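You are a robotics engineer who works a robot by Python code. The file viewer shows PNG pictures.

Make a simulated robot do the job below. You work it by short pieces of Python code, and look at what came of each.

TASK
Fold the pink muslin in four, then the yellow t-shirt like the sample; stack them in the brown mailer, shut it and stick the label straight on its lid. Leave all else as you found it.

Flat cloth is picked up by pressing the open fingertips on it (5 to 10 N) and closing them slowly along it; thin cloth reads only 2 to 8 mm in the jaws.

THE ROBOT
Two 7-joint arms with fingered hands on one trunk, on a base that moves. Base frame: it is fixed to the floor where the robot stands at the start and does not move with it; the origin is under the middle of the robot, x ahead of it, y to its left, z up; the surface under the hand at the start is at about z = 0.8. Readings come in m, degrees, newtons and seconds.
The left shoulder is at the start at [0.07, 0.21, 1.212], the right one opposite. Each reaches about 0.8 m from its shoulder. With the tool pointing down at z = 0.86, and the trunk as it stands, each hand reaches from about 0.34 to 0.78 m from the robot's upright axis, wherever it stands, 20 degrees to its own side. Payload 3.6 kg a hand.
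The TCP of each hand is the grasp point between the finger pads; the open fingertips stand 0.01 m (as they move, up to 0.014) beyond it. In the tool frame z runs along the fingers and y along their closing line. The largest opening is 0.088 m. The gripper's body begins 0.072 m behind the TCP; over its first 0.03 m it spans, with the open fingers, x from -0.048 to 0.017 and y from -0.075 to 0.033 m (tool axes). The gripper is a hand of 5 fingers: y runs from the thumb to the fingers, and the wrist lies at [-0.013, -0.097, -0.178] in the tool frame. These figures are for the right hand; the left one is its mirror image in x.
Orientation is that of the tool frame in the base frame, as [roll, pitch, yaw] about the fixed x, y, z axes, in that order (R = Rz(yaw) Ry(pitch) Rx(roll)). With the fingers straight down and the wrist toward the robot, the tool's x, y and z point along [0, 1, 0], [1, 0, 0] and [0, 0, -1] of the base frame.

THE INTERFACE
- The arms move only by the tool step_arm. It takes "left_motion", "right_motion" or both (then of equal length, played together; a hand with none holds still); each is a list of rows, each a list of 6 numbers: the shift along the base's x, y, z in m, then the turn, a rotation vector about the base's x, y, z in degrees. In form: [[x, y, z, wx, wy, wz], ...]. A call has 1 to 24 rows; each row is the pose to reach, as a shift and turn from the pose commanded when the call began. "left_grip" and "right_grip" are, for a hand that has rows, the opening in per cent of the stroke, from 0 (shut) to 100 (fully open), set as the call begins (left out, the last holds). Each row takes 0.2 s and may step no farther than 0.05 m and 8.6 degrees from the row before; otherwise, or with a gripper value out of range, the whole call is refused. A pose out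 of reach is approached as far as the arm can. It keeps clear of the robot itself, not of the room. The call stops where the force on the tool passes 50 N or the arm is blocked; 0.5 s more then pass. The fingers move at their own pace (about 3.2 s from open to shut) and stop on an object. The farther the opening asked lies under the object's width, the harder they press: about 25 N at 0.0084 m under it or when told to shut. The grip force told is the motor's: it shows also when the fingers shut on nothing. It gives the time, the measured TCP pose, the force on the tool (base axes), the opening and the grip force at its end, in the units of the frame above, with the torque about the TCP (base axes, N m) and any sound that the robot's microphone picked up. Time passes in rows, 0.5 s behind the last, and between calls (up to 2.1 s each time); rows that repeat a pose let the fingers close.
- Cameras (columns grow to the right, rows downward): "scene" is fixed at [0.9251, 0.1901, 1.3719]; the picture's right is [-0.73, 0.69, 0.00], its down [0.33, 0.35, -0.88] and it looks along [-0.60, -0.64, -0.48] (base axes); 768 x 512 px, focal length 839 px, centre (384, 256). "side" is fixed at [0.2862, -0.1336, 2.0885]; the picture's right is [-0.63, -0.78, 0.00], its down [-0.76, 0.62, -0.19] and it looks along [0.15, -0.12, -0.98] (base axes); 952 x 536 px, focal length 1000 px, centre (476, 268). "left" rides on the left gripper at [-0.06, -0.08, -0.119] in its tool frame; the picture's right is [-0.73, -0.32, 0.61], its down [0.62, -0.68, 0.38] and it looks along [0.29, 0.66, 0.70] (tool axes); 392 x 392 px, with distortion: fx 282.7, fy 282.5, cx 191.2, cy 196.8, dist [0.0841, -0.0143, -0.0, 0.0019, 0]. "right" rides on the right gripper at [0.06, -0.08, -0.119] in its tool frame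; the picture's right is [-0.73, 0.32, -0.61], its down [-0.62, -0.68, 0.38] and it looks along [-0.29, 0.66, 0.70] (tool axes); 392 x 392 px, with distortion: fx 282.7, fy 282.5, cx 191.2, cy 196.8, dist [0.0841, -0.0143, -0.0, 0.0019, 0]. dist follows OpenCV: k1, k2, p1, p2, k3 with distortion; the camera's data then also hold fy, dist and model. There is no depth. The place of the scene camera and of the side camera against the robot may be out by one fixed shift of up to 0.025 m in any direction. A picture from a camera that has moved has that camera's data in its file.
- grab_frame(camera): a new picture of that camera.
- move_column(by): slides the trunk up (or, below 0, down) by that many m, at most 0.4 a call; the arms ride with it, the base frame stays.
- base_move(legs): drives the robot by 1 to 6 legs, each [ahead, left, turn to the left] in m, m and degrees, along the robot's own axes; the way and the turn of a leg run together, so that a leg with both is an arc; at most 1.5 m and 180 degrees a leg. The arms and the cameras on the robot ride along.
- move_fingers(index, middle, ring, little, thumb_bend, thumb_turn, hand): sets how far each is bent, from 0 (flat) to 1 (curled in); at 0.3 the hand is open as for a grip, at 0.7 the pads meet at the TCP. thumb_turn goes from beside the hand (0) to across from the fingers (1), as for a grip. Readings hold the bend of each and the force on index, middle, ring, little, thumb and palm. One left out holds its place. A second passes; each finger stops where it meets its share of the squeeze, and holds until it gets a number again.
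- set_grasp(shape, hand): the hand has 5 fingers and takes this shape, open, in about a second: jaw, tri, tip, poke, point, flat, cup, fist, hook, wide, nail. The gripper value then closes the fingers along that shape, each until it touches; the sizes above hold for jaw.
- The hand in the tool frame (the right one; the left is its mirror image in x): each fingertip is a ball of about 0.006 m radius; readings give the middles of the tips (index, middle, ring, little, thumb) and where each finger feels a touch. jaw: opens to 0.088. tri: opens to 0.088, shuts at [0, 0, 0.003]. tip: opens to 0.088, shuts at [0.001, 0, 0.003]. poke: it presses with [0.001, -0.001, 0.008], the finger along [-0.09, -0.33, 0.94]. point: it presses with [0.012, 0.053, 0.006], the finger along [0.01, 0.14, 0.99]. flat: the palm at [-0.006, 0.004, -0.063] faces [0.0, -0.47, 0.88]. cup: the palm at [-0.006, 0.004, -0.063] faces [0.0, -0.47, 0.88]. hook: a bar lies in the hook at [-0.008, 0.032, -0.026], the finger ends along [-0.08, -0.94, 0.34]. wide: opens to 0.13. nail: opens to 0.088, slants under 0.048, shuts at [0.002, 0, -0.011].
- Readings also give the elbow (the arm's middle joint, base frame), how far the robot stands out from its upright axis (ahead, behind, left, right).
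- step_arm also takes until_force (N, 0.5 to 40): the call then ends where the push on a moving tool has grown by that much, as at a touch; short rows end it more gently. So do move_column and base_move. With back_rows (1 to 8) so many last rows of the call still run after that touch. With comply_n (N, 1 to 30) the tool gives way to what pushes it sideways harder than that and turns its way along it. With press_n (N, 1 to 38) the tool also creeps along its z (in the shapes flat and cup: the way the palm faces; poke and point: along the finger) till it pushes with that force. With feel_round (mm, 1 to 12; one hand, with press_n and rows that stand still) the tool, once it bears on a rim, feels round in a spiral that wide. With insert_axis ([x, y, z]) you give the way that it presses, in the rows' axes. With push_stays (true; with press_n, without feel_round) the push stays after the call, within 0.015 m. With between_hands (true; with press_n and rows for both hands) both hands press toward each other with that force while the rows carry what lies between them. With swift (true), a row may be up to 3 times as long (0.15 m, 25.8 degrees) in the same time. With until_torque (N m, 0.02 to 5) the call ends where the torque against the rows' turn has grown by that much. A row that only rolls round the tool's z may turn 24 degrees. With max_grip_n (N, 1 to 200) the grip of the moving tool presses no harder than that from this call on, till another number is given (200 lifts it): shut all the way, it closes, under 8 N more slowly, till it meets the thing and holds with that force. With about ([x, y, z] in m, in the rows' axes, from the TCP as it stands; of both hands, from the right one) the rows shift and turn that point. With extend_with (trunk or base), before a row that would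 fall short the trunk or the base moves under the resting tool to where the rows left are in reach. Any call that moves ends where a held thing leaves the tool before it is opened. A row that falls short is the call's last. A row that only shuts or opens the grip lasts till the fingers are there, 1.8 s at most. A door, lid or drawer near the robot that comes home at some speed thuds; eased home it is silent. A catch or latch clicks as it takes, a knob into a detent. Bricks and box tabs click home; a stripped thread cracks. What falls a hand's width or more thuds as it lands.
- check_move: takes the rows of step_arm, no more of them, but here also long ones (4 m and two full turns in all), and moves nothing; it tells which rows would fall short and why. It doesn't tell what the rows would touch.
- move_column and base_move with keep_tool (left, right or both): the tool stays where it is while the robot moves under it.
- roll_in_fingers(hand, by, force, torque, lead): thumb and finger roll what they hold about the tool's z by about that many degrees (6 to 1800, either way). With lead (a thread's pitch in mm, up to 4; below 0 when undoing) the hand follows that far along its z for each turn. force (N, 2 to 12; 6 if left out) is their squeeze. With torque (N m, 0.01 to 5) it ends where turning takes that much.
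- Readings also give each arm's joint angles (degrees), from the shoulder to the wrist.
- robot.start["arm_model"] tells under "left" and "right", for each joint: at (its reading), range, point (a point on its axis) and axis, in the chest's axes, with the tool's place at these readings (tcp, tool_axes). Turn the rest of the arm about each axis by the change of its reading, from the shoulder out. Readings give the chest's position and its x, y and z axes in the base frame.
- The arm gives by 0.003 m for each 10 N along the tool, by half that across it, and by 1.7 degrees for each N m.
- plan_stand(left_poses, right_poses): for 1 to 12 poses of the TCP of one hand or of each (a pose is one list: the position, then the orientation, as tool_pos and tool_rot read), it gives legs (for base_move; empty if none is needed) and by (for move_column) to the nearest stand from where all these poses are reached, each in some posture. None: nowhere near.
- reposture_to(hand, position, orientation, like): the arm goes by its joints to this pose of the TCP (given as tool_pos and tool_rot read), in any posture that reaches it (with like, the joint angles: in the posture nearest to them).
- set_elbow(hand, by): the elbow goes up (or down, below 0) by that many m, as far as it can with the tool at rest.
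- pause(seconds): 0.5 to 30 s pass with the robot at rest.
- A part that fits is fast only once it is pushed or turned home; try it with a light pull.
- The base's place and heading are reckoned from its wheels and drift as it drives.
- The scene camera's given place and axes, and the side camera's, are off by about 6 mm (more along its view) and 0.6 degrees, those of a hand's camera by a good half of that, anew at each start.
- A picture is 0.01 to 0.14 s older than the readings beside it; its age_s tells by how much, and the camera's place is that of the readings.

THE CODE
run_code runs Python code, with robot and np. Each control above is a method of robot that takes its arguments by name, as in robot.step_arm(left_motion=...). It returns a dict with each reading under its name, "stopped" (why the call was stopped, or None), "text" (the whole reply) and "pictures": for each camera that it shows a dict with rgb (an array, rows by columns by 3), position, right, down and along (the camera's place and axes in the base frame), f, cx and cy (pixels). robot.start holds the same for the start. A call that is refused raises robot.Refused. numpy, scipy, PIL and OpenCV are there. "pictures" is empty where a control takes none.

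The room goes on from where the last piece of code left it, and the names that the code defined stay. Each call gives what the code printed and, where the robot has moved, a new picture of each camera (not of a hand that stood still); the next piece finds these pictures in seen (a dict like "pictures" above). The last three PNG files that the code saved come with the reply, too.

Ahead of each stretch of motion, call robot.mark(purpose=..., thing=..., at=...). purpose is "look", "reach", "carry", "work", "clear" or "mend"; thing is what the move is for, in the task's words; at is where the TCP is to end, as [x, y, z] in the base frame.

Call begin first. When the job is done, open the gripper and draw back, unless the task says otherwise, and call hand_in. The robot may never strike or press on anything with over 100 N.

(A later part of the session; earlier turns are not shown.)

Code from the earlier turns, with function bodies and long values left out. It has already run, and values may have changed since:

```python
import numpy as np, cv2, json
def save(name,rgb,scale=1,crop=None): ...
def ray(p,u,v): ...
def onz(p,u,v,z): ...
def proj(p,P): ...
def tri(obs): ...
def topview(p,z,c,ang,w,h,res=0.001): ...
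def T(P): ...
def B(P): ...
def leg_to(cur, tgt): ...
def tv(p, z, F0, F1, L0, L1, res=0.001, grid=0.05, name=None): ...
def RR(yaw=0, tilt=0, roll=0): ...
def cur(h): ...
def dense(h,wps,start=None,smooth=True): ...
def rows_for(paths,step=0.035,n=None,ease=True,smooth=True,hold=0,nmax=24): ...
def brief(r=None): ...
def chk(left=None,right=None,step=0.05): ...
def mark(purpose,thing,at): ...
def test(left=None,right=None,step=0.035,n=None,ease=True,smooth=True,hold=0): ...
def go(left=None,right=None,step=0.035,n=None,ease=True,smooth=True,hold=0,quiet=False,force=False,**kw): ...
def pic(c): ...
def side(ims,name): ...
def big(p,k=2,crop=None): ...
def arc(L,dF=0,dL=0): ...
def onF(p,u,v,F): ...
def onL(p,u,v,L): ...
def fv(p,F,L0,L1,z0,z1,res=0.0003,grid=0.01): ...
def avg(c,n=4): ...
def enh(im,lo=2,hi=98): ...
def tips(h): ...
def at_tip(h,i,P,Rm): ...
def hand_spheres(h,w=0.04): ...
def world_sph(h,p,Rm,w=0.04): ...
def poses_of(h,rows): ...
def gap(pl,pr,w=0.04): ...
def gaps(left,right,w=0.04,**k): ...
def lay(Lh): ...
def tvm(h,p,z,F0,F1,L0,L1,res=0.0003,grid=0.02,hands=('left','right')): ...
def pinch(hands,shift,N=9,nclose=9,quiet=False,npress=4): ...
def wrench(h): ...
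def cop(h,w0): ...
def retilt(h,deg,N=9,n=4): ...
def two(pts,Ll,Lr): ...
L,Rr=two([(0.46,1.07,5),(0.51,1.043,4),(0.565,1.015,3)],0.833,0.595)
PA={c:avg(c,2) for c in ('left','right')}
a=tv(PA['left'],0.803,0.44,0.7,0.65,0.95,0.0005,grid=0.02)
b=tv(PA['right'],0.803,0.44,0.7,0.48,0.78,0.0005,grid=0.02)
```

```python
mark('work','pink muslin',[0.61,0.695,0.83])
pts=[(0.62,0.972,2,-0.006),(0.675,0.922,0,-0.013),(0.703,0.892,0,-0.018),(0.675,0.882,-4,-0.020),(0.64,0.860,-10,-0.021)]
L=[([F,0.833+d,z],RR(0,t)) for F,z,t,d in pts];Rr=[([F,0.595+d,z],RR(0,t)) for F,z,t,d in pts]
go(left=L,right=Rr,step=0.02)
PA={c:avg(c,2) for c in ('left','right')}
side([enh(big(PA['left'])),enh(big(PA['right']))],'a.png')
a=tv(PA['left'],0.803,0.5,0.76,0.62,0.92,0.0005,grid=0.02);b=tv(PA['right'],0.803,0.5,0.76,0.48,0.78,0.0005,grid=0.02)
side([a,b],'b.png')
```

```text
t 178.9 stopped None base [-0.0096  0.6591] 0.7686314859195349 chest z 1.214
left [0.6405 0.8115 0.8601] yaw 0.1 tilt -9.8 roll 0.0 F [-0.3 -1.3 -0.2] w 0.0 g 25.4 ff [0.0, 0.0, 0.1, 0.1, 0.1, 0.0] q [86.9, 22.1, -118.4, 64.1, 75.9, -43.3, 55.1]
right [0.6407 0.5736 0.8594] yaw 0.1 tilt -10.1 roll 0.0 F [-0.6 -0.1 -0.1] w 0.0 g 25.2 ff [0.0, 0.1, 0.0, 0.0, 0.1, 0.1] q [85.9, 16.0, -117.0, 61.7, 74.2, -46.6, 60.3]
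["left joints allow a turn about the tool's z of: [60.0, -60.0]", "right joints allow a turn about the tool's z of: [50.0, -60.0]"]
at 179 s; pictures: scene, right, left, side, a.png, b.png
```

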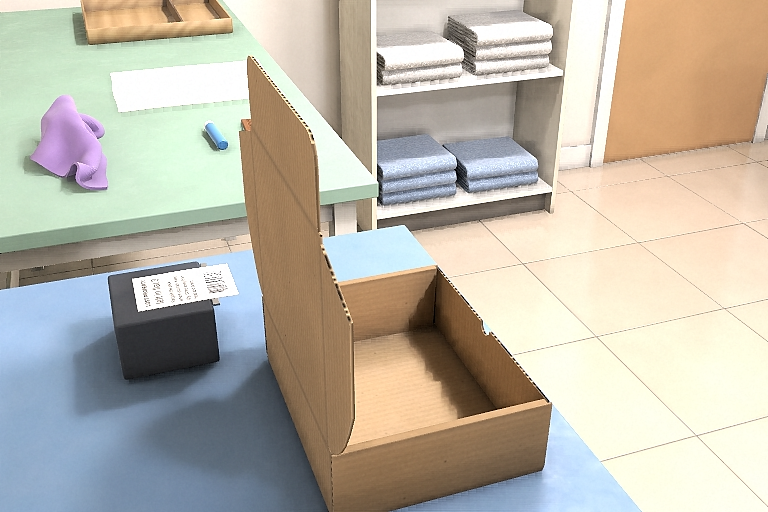

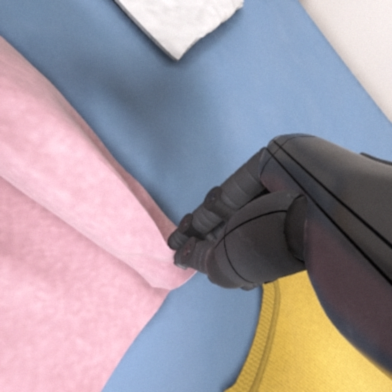

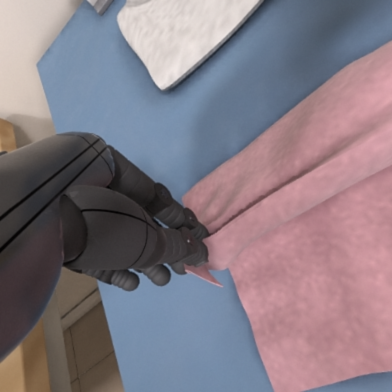

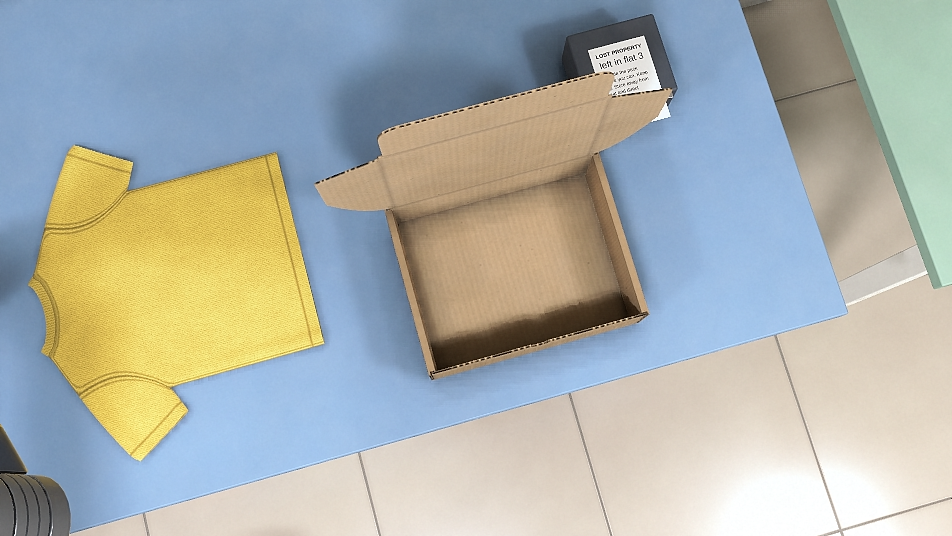

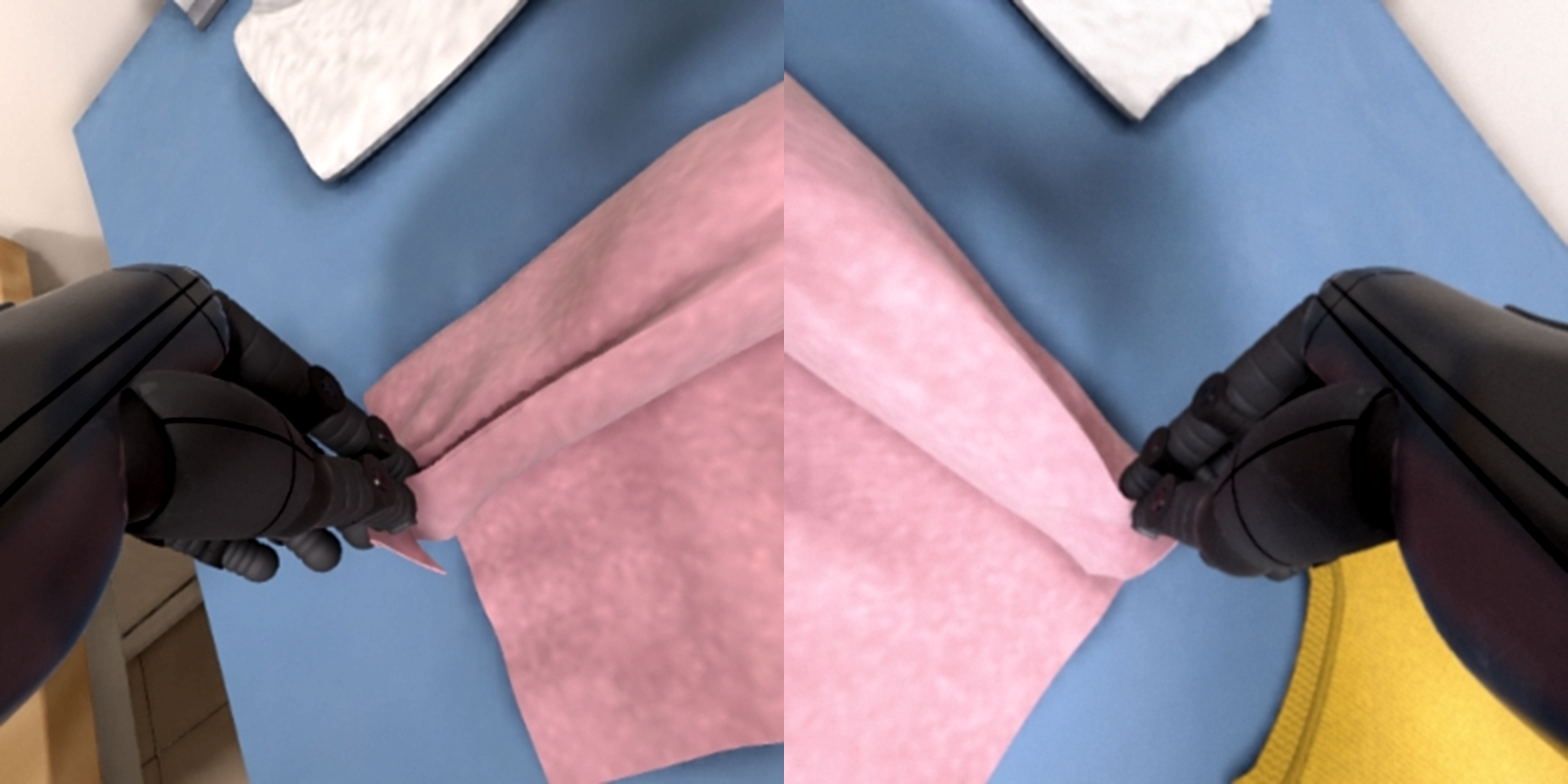

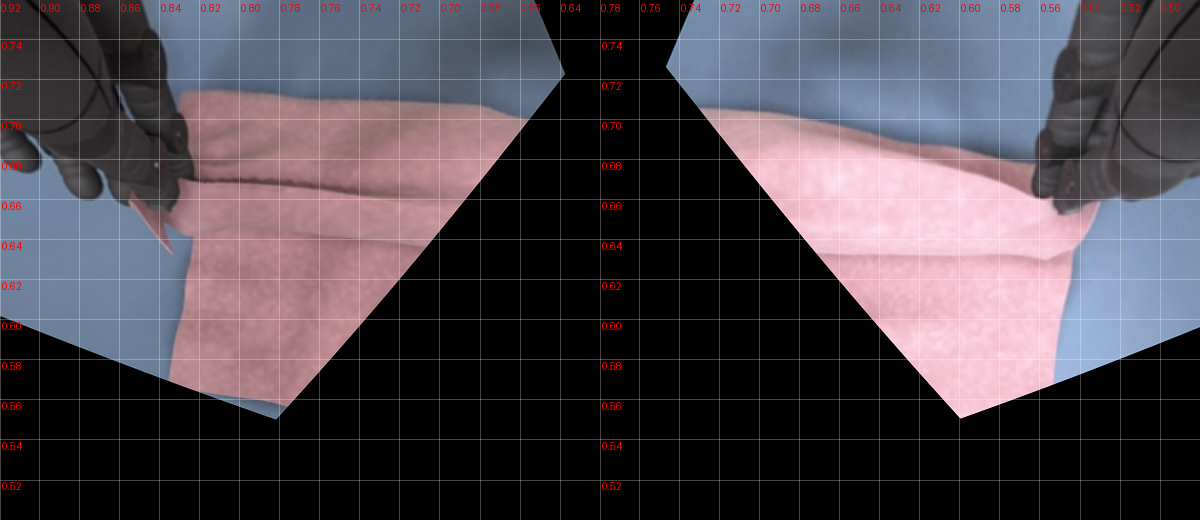

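```python
print(cur('left')[0],cur('right')[0])
pl=avg('left',3); pr=avg('right',3)
side([big(pl,2),big(pr,2)],'a.png')
```

```text
[0.6405 0.8115 0.8601] [0.6407 0.5736 0.8594]
at 179 s; pictures: a.png
```

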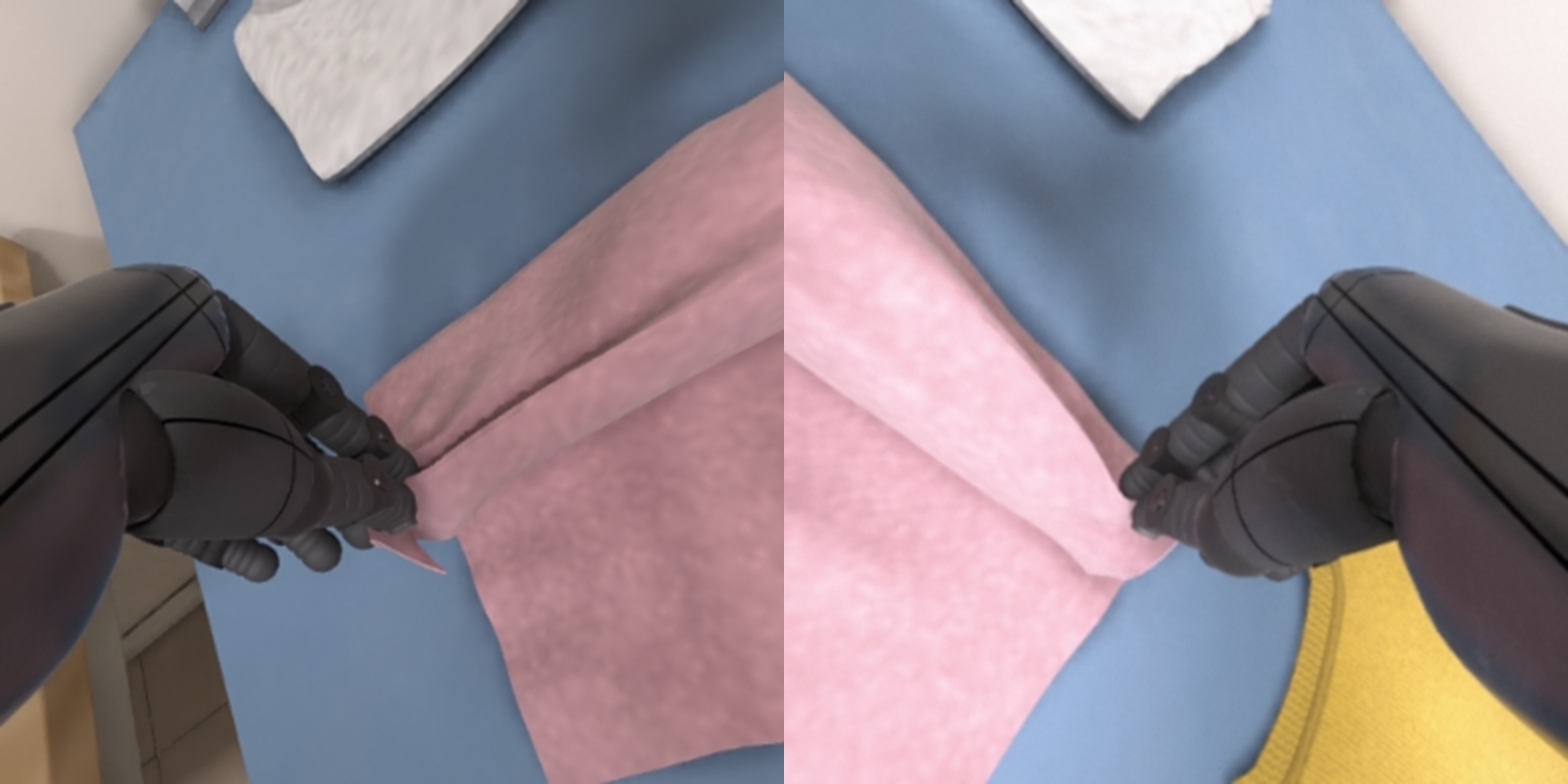

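```python
mark('work','pink muslin',[0.6,0.81,0.84])
Lp=[([0.598,0.8115,0.842],RR(0,-14))]; Rp=[([0.592,0.5736,0.842],RR(0,-14))]
print(test(Lp,Rp,0.02)[1:])
go(Lp,Rp,step=0.02)
pl=avg('left',3); pr=avg('right',3)
side([big(pl,2),big(pr,2)],'a.png')
side([tvm('left',pl,0.803,0.48,0.76,0.66,0.9,res=0.0004),tvm('right',pr,0.803,0.48,0.76,0.49,0.73,res=0.0004)],'b.png')
```

```text
(True, ['every row is in reach'])
t 180.3 stopped None base [-0.0096  0.6591] 0.7686314859195349 chest z 1.2131
left [0.5979 0.8114 0.8419] yaw 0.1 tilt -14.2 roll -0.1 F [-0.5 -1.5 -0.5] w 0.0 g 25.1 ff [0.0, 0.1, 0.0, 0.0, 0.0, 0.1] q [86.8, 25.6, -119.2, 72.8, 73.9, -45.7, 59.7]
right [0.5909 0.5733 0.842 ] yaw -0.1 tilt -13.9 roll 0.0 F [-0.3 -0.   0.1] w 0.0 g 25.4 ff [0.1, 0.1, 0.0, 0.0, 0.0, 0.0] q [87.2, 19.8, -119.9, 73.8, 71.3, -48.2, 68.7]
["left joints allow a turn about the tool's z of: [70.0, -70.0]", "right joints allow a turn about the tool's z of: [60.0, -80.0]"]
at 180 s; pictures: scene, right, left, side, a.png, b.png
```

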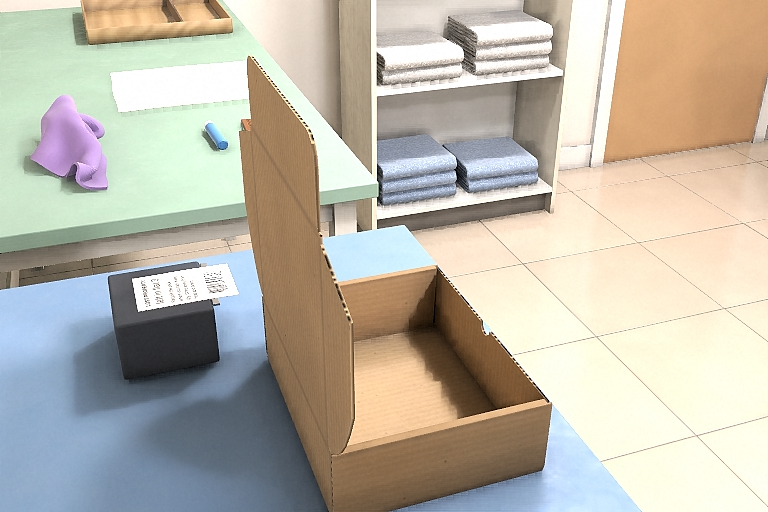

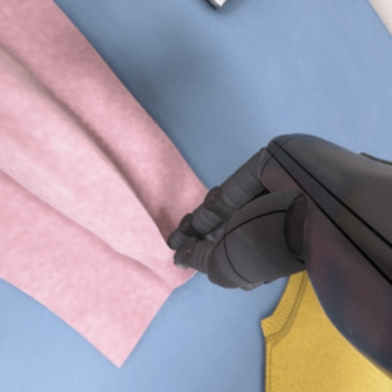

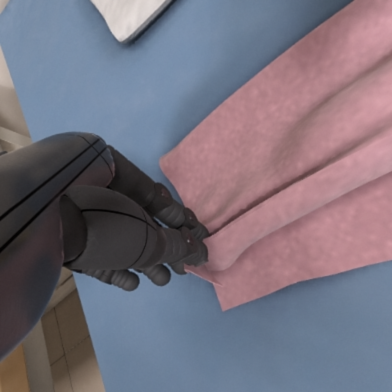

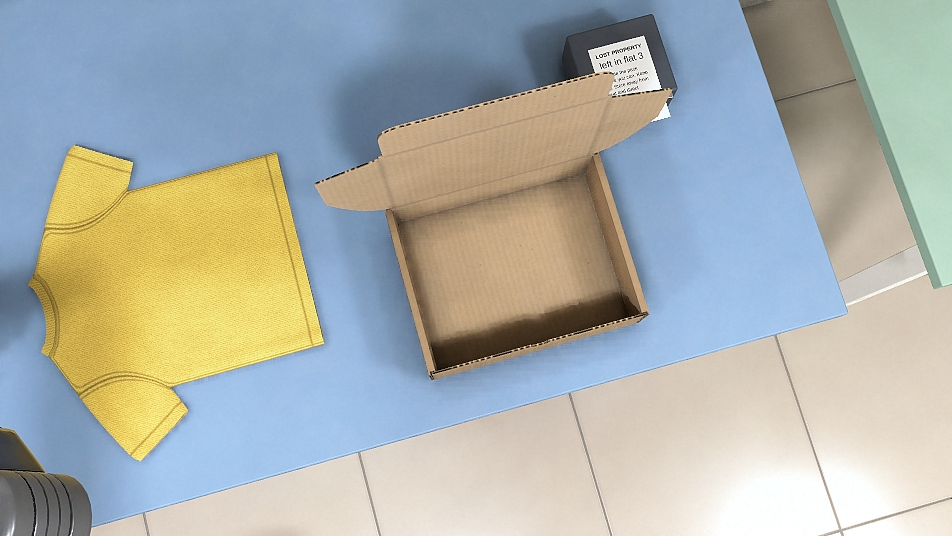

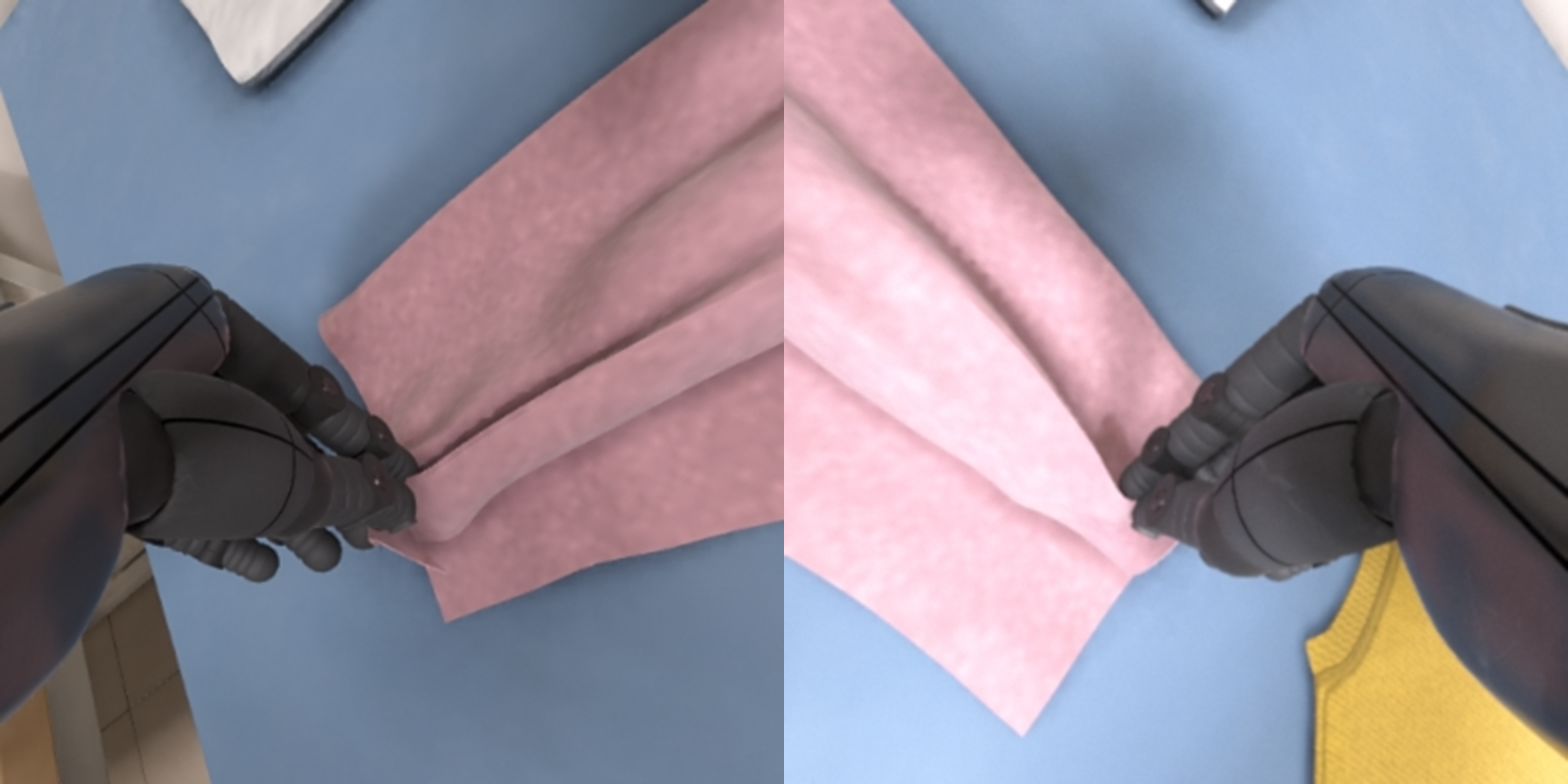

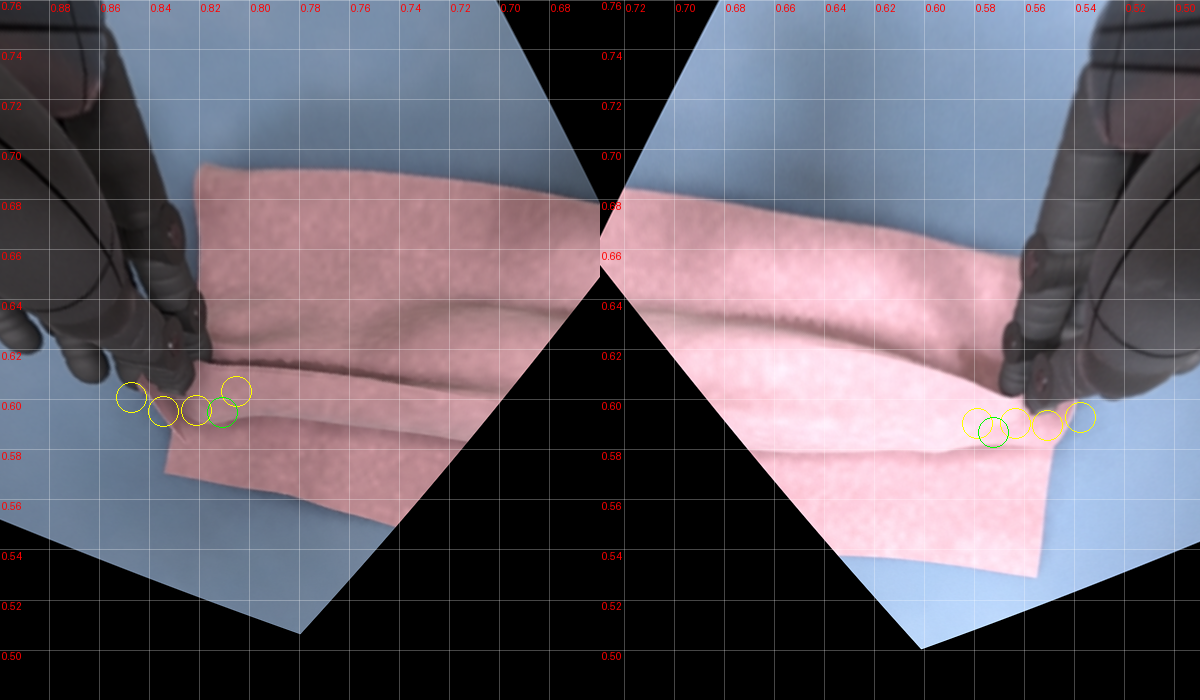

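```python
u=np.array([0.989,-0.146]); bL=np.array([0.5668,0.8122]); bR=np.array([0.532,0.5748])
def szt(pts,yaw=-8):
    return [(list(bL+u*s)+[z],RR(yaw,t)) for s,z,t in pts],[(list(bR+u*s)+[z],RR(yaw,t)) for s,z,t in pts]
for t in (-20,-25,-30,-35):
    L_,R_=szt([(0.085,0.885,-8),(0.15,0.887,-5),(0.10,0.884,-15),(0.066,0.852,t),(0.075,0.835,t),(0.094,0.816,t),(0.05,0.813,t)])
    try: print(t,test(L_,R_,0.025)[1:])
    except Exception as e: print(t,e)
for j in robot.start['arm_model']['left']['joints'] if 'joints' in robot.start['arm_model']['left'] else []: print(j['range'])
print(robot.start['arm_model']['left'])
```

```text
-20 (False, ['left hand would fall short: row 13 (row 13: the arm is stretched; short by 0.006 m and 0.0 degrees; another posture of the arm reaches the last pose; with extend_with the robot looks for a place from which the rows are in reach)'])
-25 (False, ['left hand would fall short: row 13, 14, 15 (row 13: the arm is stretched; short by 0.007 m and 0.0 degrees; another posture of the arm reaches the last pose; with extend_with the robot looks for a place from which the rows are in reach)'])
-30 (False, ['left hand would fall short: row 14, 15, 16, 17 (row 14: the arm is stretched; short by 0.028 m and 0.0 degrees; another posture of the arm reaches the last pose; with extend_with the robot looks for a place from which the rows are in reach)'])
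-35 (False, ['left hand would fall short: row 14, 15, 16, 17, 18, 19, 20 (row 14: the arm is stretched; short by 0.006 m and 3.0 degrees; the last pose is in reach with the trunk moved by -0.05 m; with extend_with the robot looks for a place from which the rows are in reach)', 'right hand would fall short: row 16, 17, 18 (row 16: the arm is stretched; short by 0.012 m and 0.0 degrees; another posture of the arm reaches the last pose; with extend_with the robot looks for a place from which the rows are in reach)'])
{'at': [120.16, 10.04, -110.19, 88.86, 83.21, -68.65, 81.39], 'range': [[-66.0, 170.0], [-23.0, 147.0], [-147.0, 147.0], [2.0, 144.0], [-164.0, 164.0], [-81.0, 81.0], [-172.0, 172.0]], 'point': [[0.0677, 0.1441, 0.0001], [0.0677, 0.212, 0.0], [0.146, 0.2281, 0.0456], [0.3378, 0.2388, 0.1459], [0.3933, 0.1586, 0.1414], [0.4591, -0.0237, 0.101], [0.4923, -0.0238, 0.0571]], 'axis': [[0.0, -1.0, 0.0014], [-0.5041, 0.0012, 0.8637], [-0.8504, -0.1751, -0.4961], [0.4211, 0.3386, -0.8414], [-0.3321, 0.9208, 0.2043], [-0.7883, -0.152, -0.5962], [-0.6033, 0.0008, 0.7975]], 'slides': [False, False, False, False, False, False, False], 'tcp': [0.5563, -0.0366, -0.0766], 'tool_axes': [[-0.0013, 1.0, -0.002], [1.0, 0.0013, 0.0019], [0.0019, -0.0019, -1.0]]}
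at 180 s; pictures: scene, side
```

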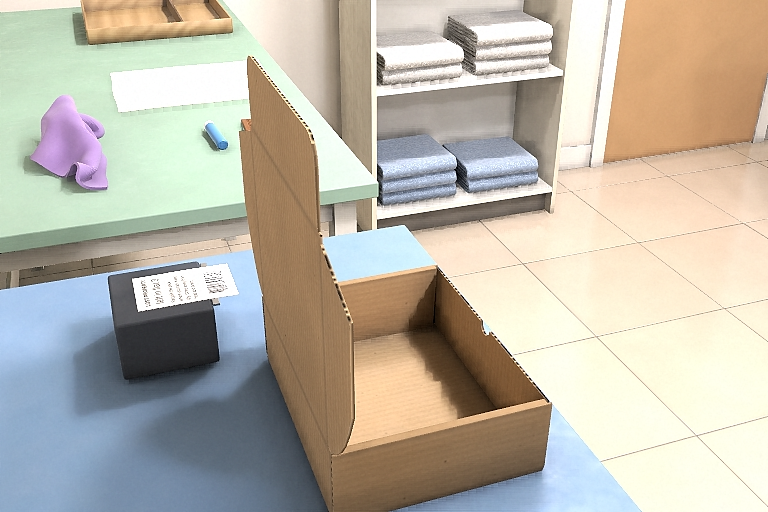

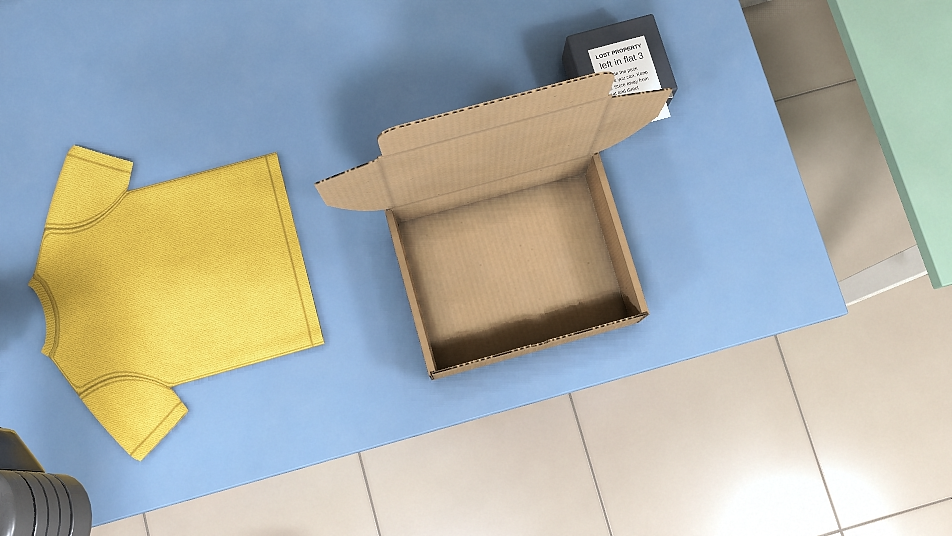

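```python
L_,R_=szt([(0.08,0.882,-8),(0.125,0.897,-3),(0.158,0.882,0),(0.11,0.885,-6),(0.07,0.856,-14)])
print(test(L_,R_,0.025)[1:])
mark('mend','pink muslin',L_[-1][0])
go(L_,R_,step=0.025)
pl=avg('left',3); pr=avg('right',3)
side([big(pl,2),big(pr,2)],'a.png')
side([tvm('left',pl,0.803,0.48,0.76,0.66,0.9,res=0.0004),tvm('right',pr,0.803,0.48,0.76,0.49,0.73,res=0.0004)],'b.png')
```

```text
(True, ['every row is in reach'])
t 183.3 stopped None base [-0.0096  0.6591] 0.7686314859195349 chest z 1.2138
left [0.6364 0.8017 0.8566] yaw -8.2 tilt -14.0 roll -0.3 F [-1.3 -2.7  0.1] w 0.0 g 25.1 ff [0.0, 0.0, 0.0, 0.0, 0.1, 0.1] q [85.0, 20.2, -115.5, 58.7, 85.7, -44.6, 37.1]
right [0.602  0.5652 0.8567] yaw -8.1 tilt -14.0 roll 0.3 F [-0.4  1.1 -0.3] w 0.0 g 25.0 ff [0.1, 0.0, 0.0, 0.0, 0.1, 0.0] q [88.1, 19.7, -118.8, 72.1, 72.5, -51.9, 73.8]
["left joints allow a turn about the tool's z of: [40.0, -60.0]", "right joints allow a turn about the tool's z of: [60.0, -80.0]"]
at 183 s; pictures: scene, right, left, side, a.png, b.png
```

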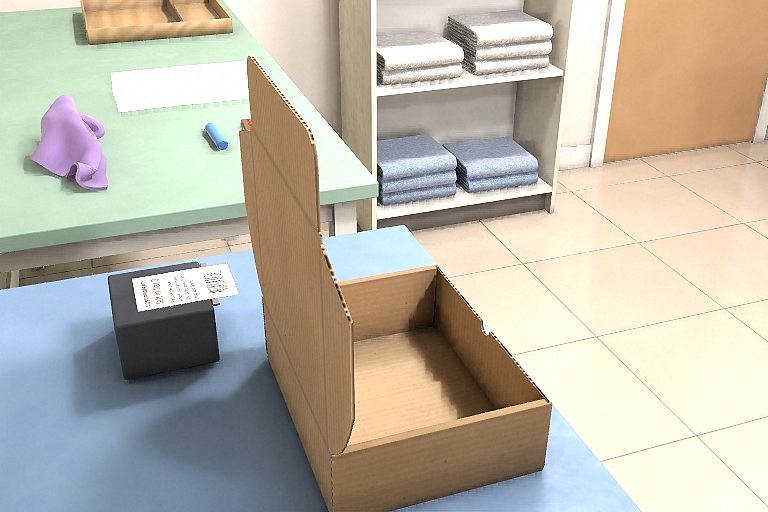

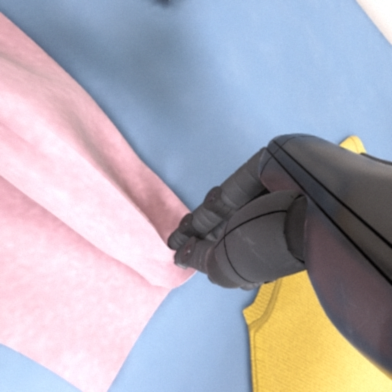

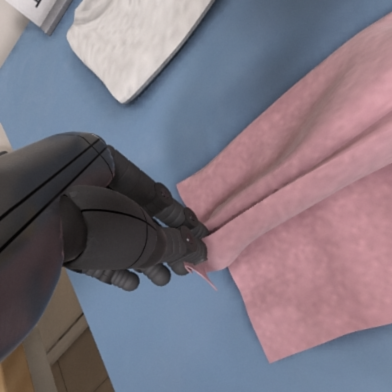

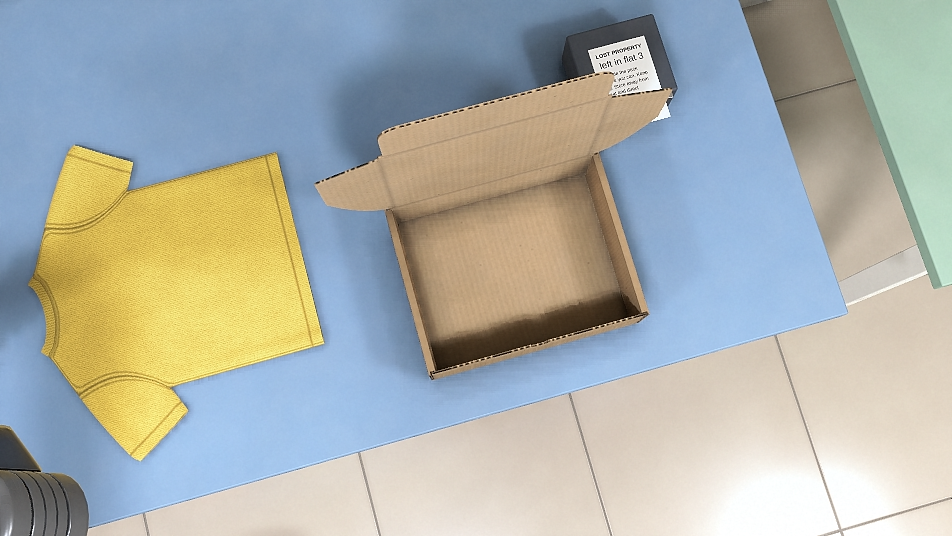

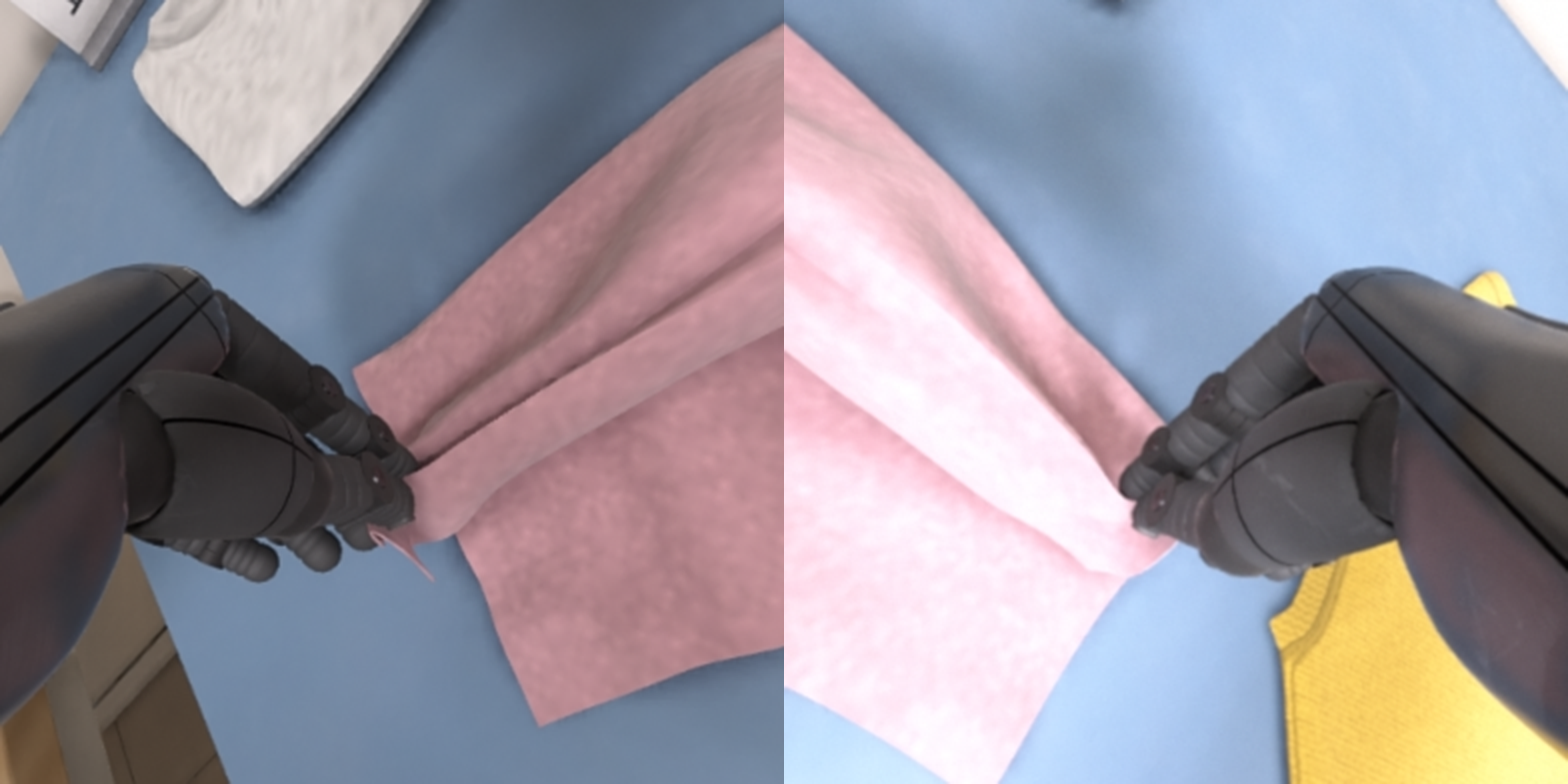

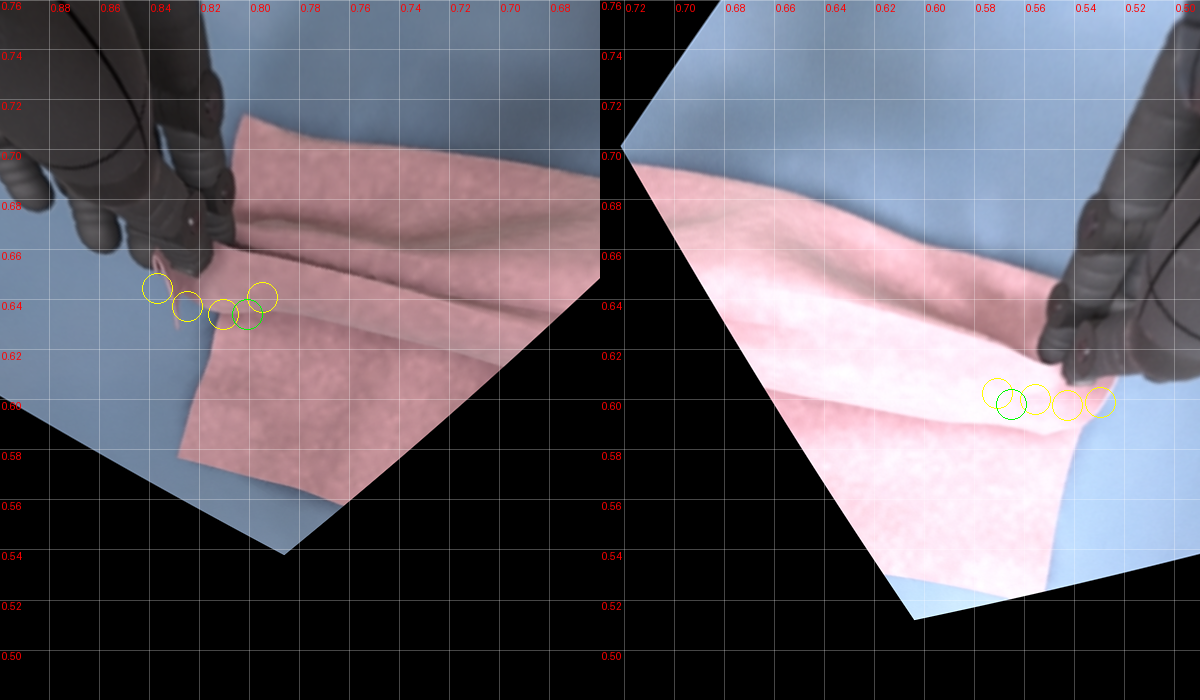

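```python
u=np.array([0.978,-0.208]); bL=np.array([0.5714,0.8065])+0.004*np.array([0.208,0.978]); bR=np.array([0.5212,0.5706])+0.004*np.array([0.208,0.978])
L_,R_=szt([(0.064,0.844,-14),(0.076,0.829,-13),(0.09,0.8165,-11)],-11)
print(test(L_,R_,0.012)[1:])
mark('work','pink muslin',L_[-1][0])
go(L_,R_,step=0.012)
pl=avg('left',3); pr=avg('right',3)
side([big(pl,2),big(pr,2)],'a.png')
side([tvm('left',pl,0.803,0.48,0.76,0.66,0.9,res=0.0004),tvm('right',pr,0.803,0.48,0.76,0.49,0.73,res=0.0004)],'b.png')
```

```text
(True, ['every row is in reach'])
t 185.2 stopped None base [-0.0096  0.6591] 0.7686314859195349 chest z 1.2138
left [0.6596 0.7911 0.8162] yaw -10.9 tilt -11.1 roll 0.2 F [-1.5 -5.   1.9] w 0.0 g 25.4 ff [0.1, 0.0, 0.0, 0.1, 0.0, 0.1] q [77.1, 12.9, -112.0, 42.4, 87.5, -39.8, 25.9]
right [0.6092 0.5556 0.8163] yaw -11.0 tilt -11.1 roll -0.6 F [0.3 3.6 0. ] w 0.0 g 25.1 ff [0.0, 0.0, 0.1, 0.1, 0.1, 0.1] q [83.0, 17.7, -119.9, 67.0, 66.0, -49.3, 79.3]
["left joints allow a turn about the tool's z of: [20.0, -40.0]", "right joints allow a turn about the tool's z of: [50.0, -30.0]"]
at 185 s; pictures: scene, right, left, side, a.png, b.png
```

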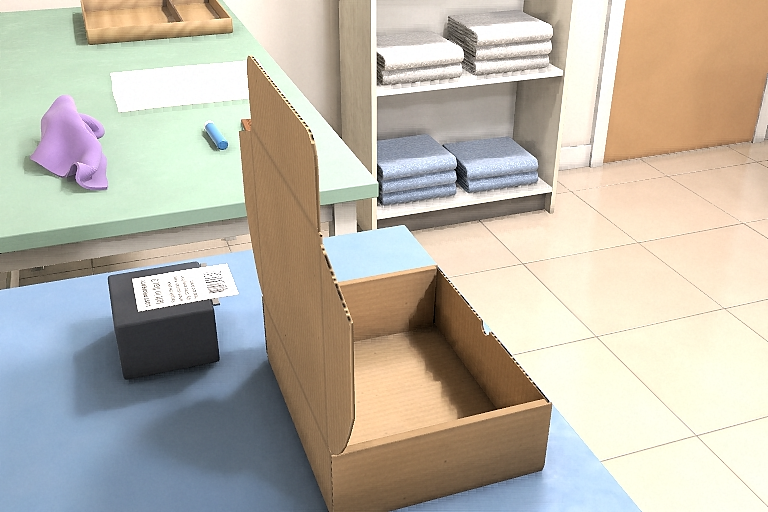

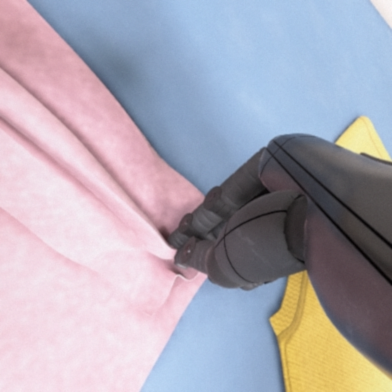

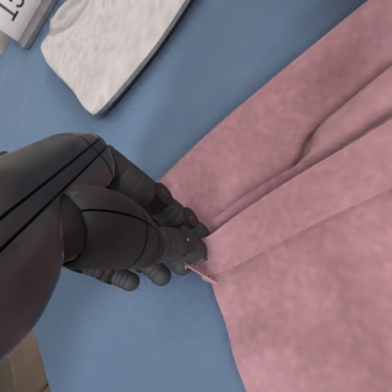

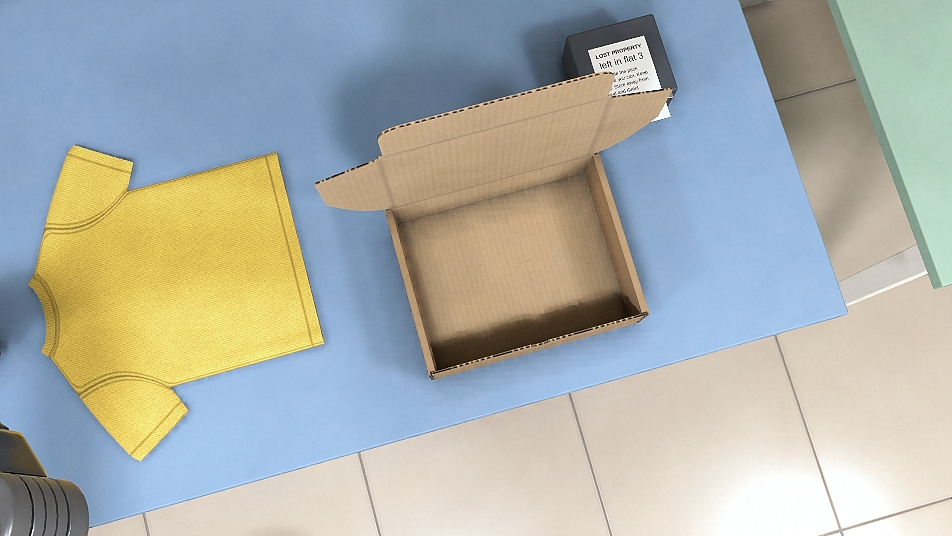

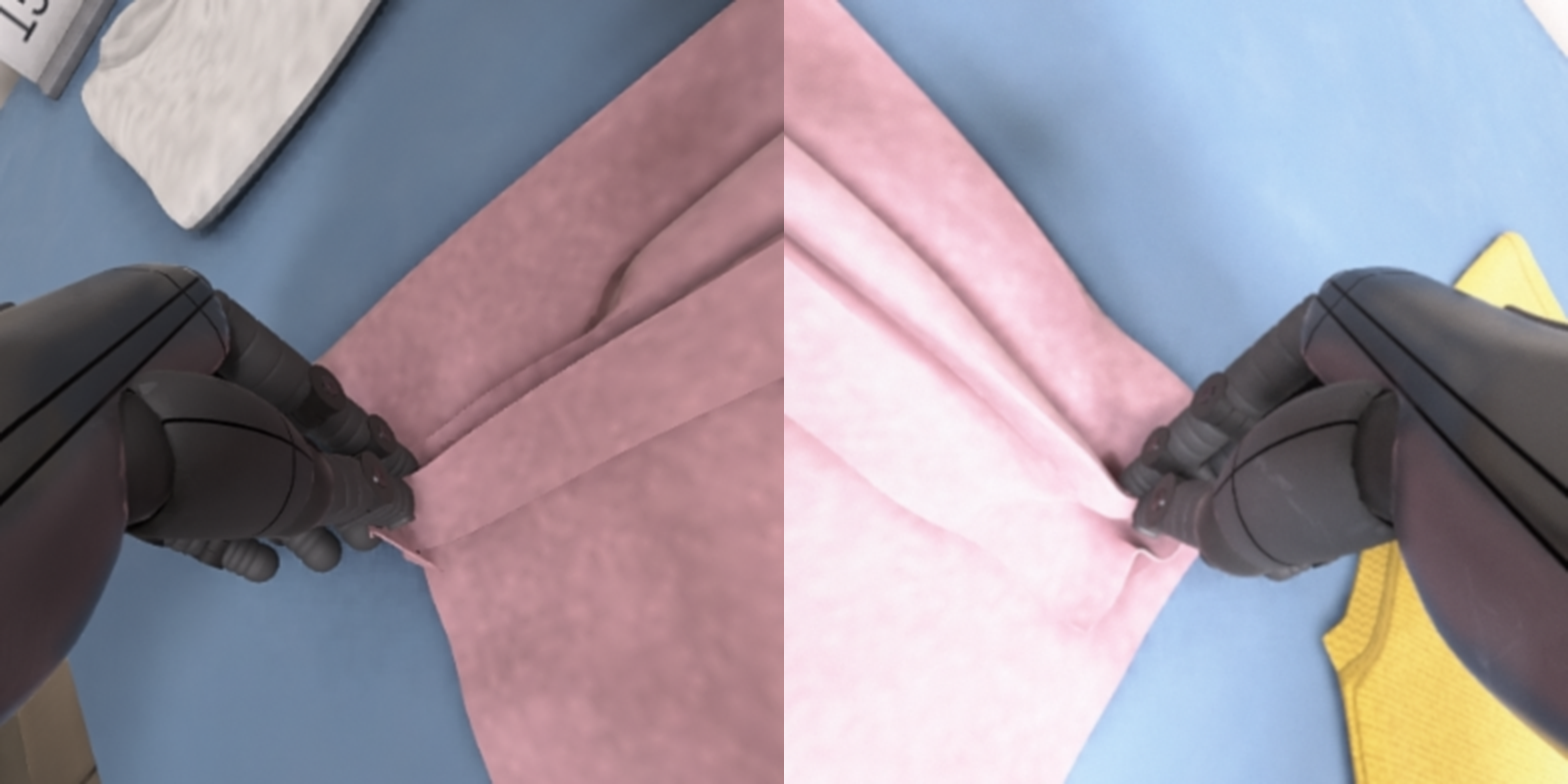

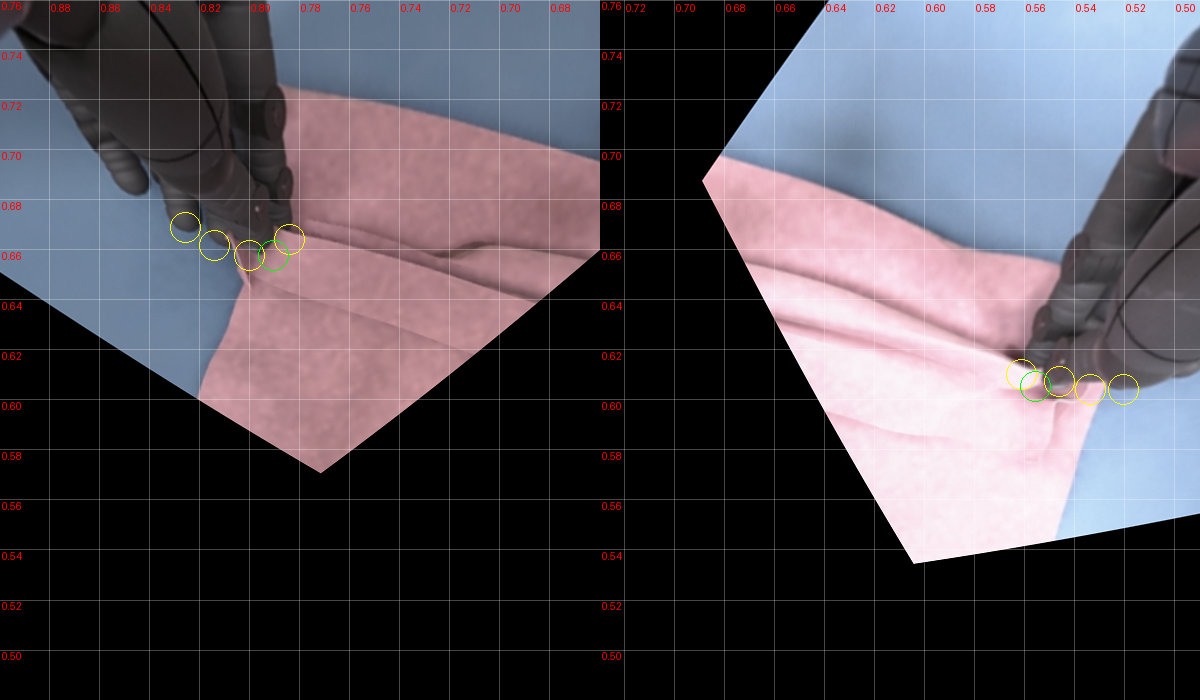

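```python
bL=bL-0.001*np.array([0.208,0.978]); bR=bR+0.001*np.array([0.208,0.978])
L_,R_=szt([(0.048,0.8155,-13)],-11)
mark('work','pink muslin',L_[-1][0])
go(L_,R_,step=0.01)
pl=avg('left',3); pr=avg('right',3)
side([big(pl,2),big(pr,2)],'a.png')
side([tvm('left',pl,0.803,0.48,0.76,0.66,0.9,res=0.0004),tvm('right',pr,0.803,0.48,0.76,0.49,0.73,res=0.0004)],'b.png')
```

```text
t 186.6 stopped None base [-0.0096  0.6591] 0.7686314859195349 chest z 1.2135
left [0.62   0.7997 0.8159] yaw -11.0 tilt -12.7 roll 0.0 F [-0.2 -3.6  2.8] w 0.0 g 24.8 ff [0.0, 0.0, 0.0, 0.0, 0.0, 0.0] q [81.7, 20.6, -118.0, 60.8, 80.6, -38.8, 40.1]
right [0.5699 0.5654 0.8155] yaw -10.9 tilt -13.0 roll 0.5 F [0.2 1.4 0.7] w 0.0 g 24.6 ff [0.0, 0.0, 0.0, 0.1, 0.0, 0.0] q [84.8, 20.8, -121.4, 78.1, 62.7, -51.0, 87.2]
["left joints allow a turn about the tool's z of: [40.0, -70.0]", "right joints allow a turn about the tool's z of: [70.0, -30.0]"]
at 187 s; pictures: scene, right, left, side, a.png, b.png
```

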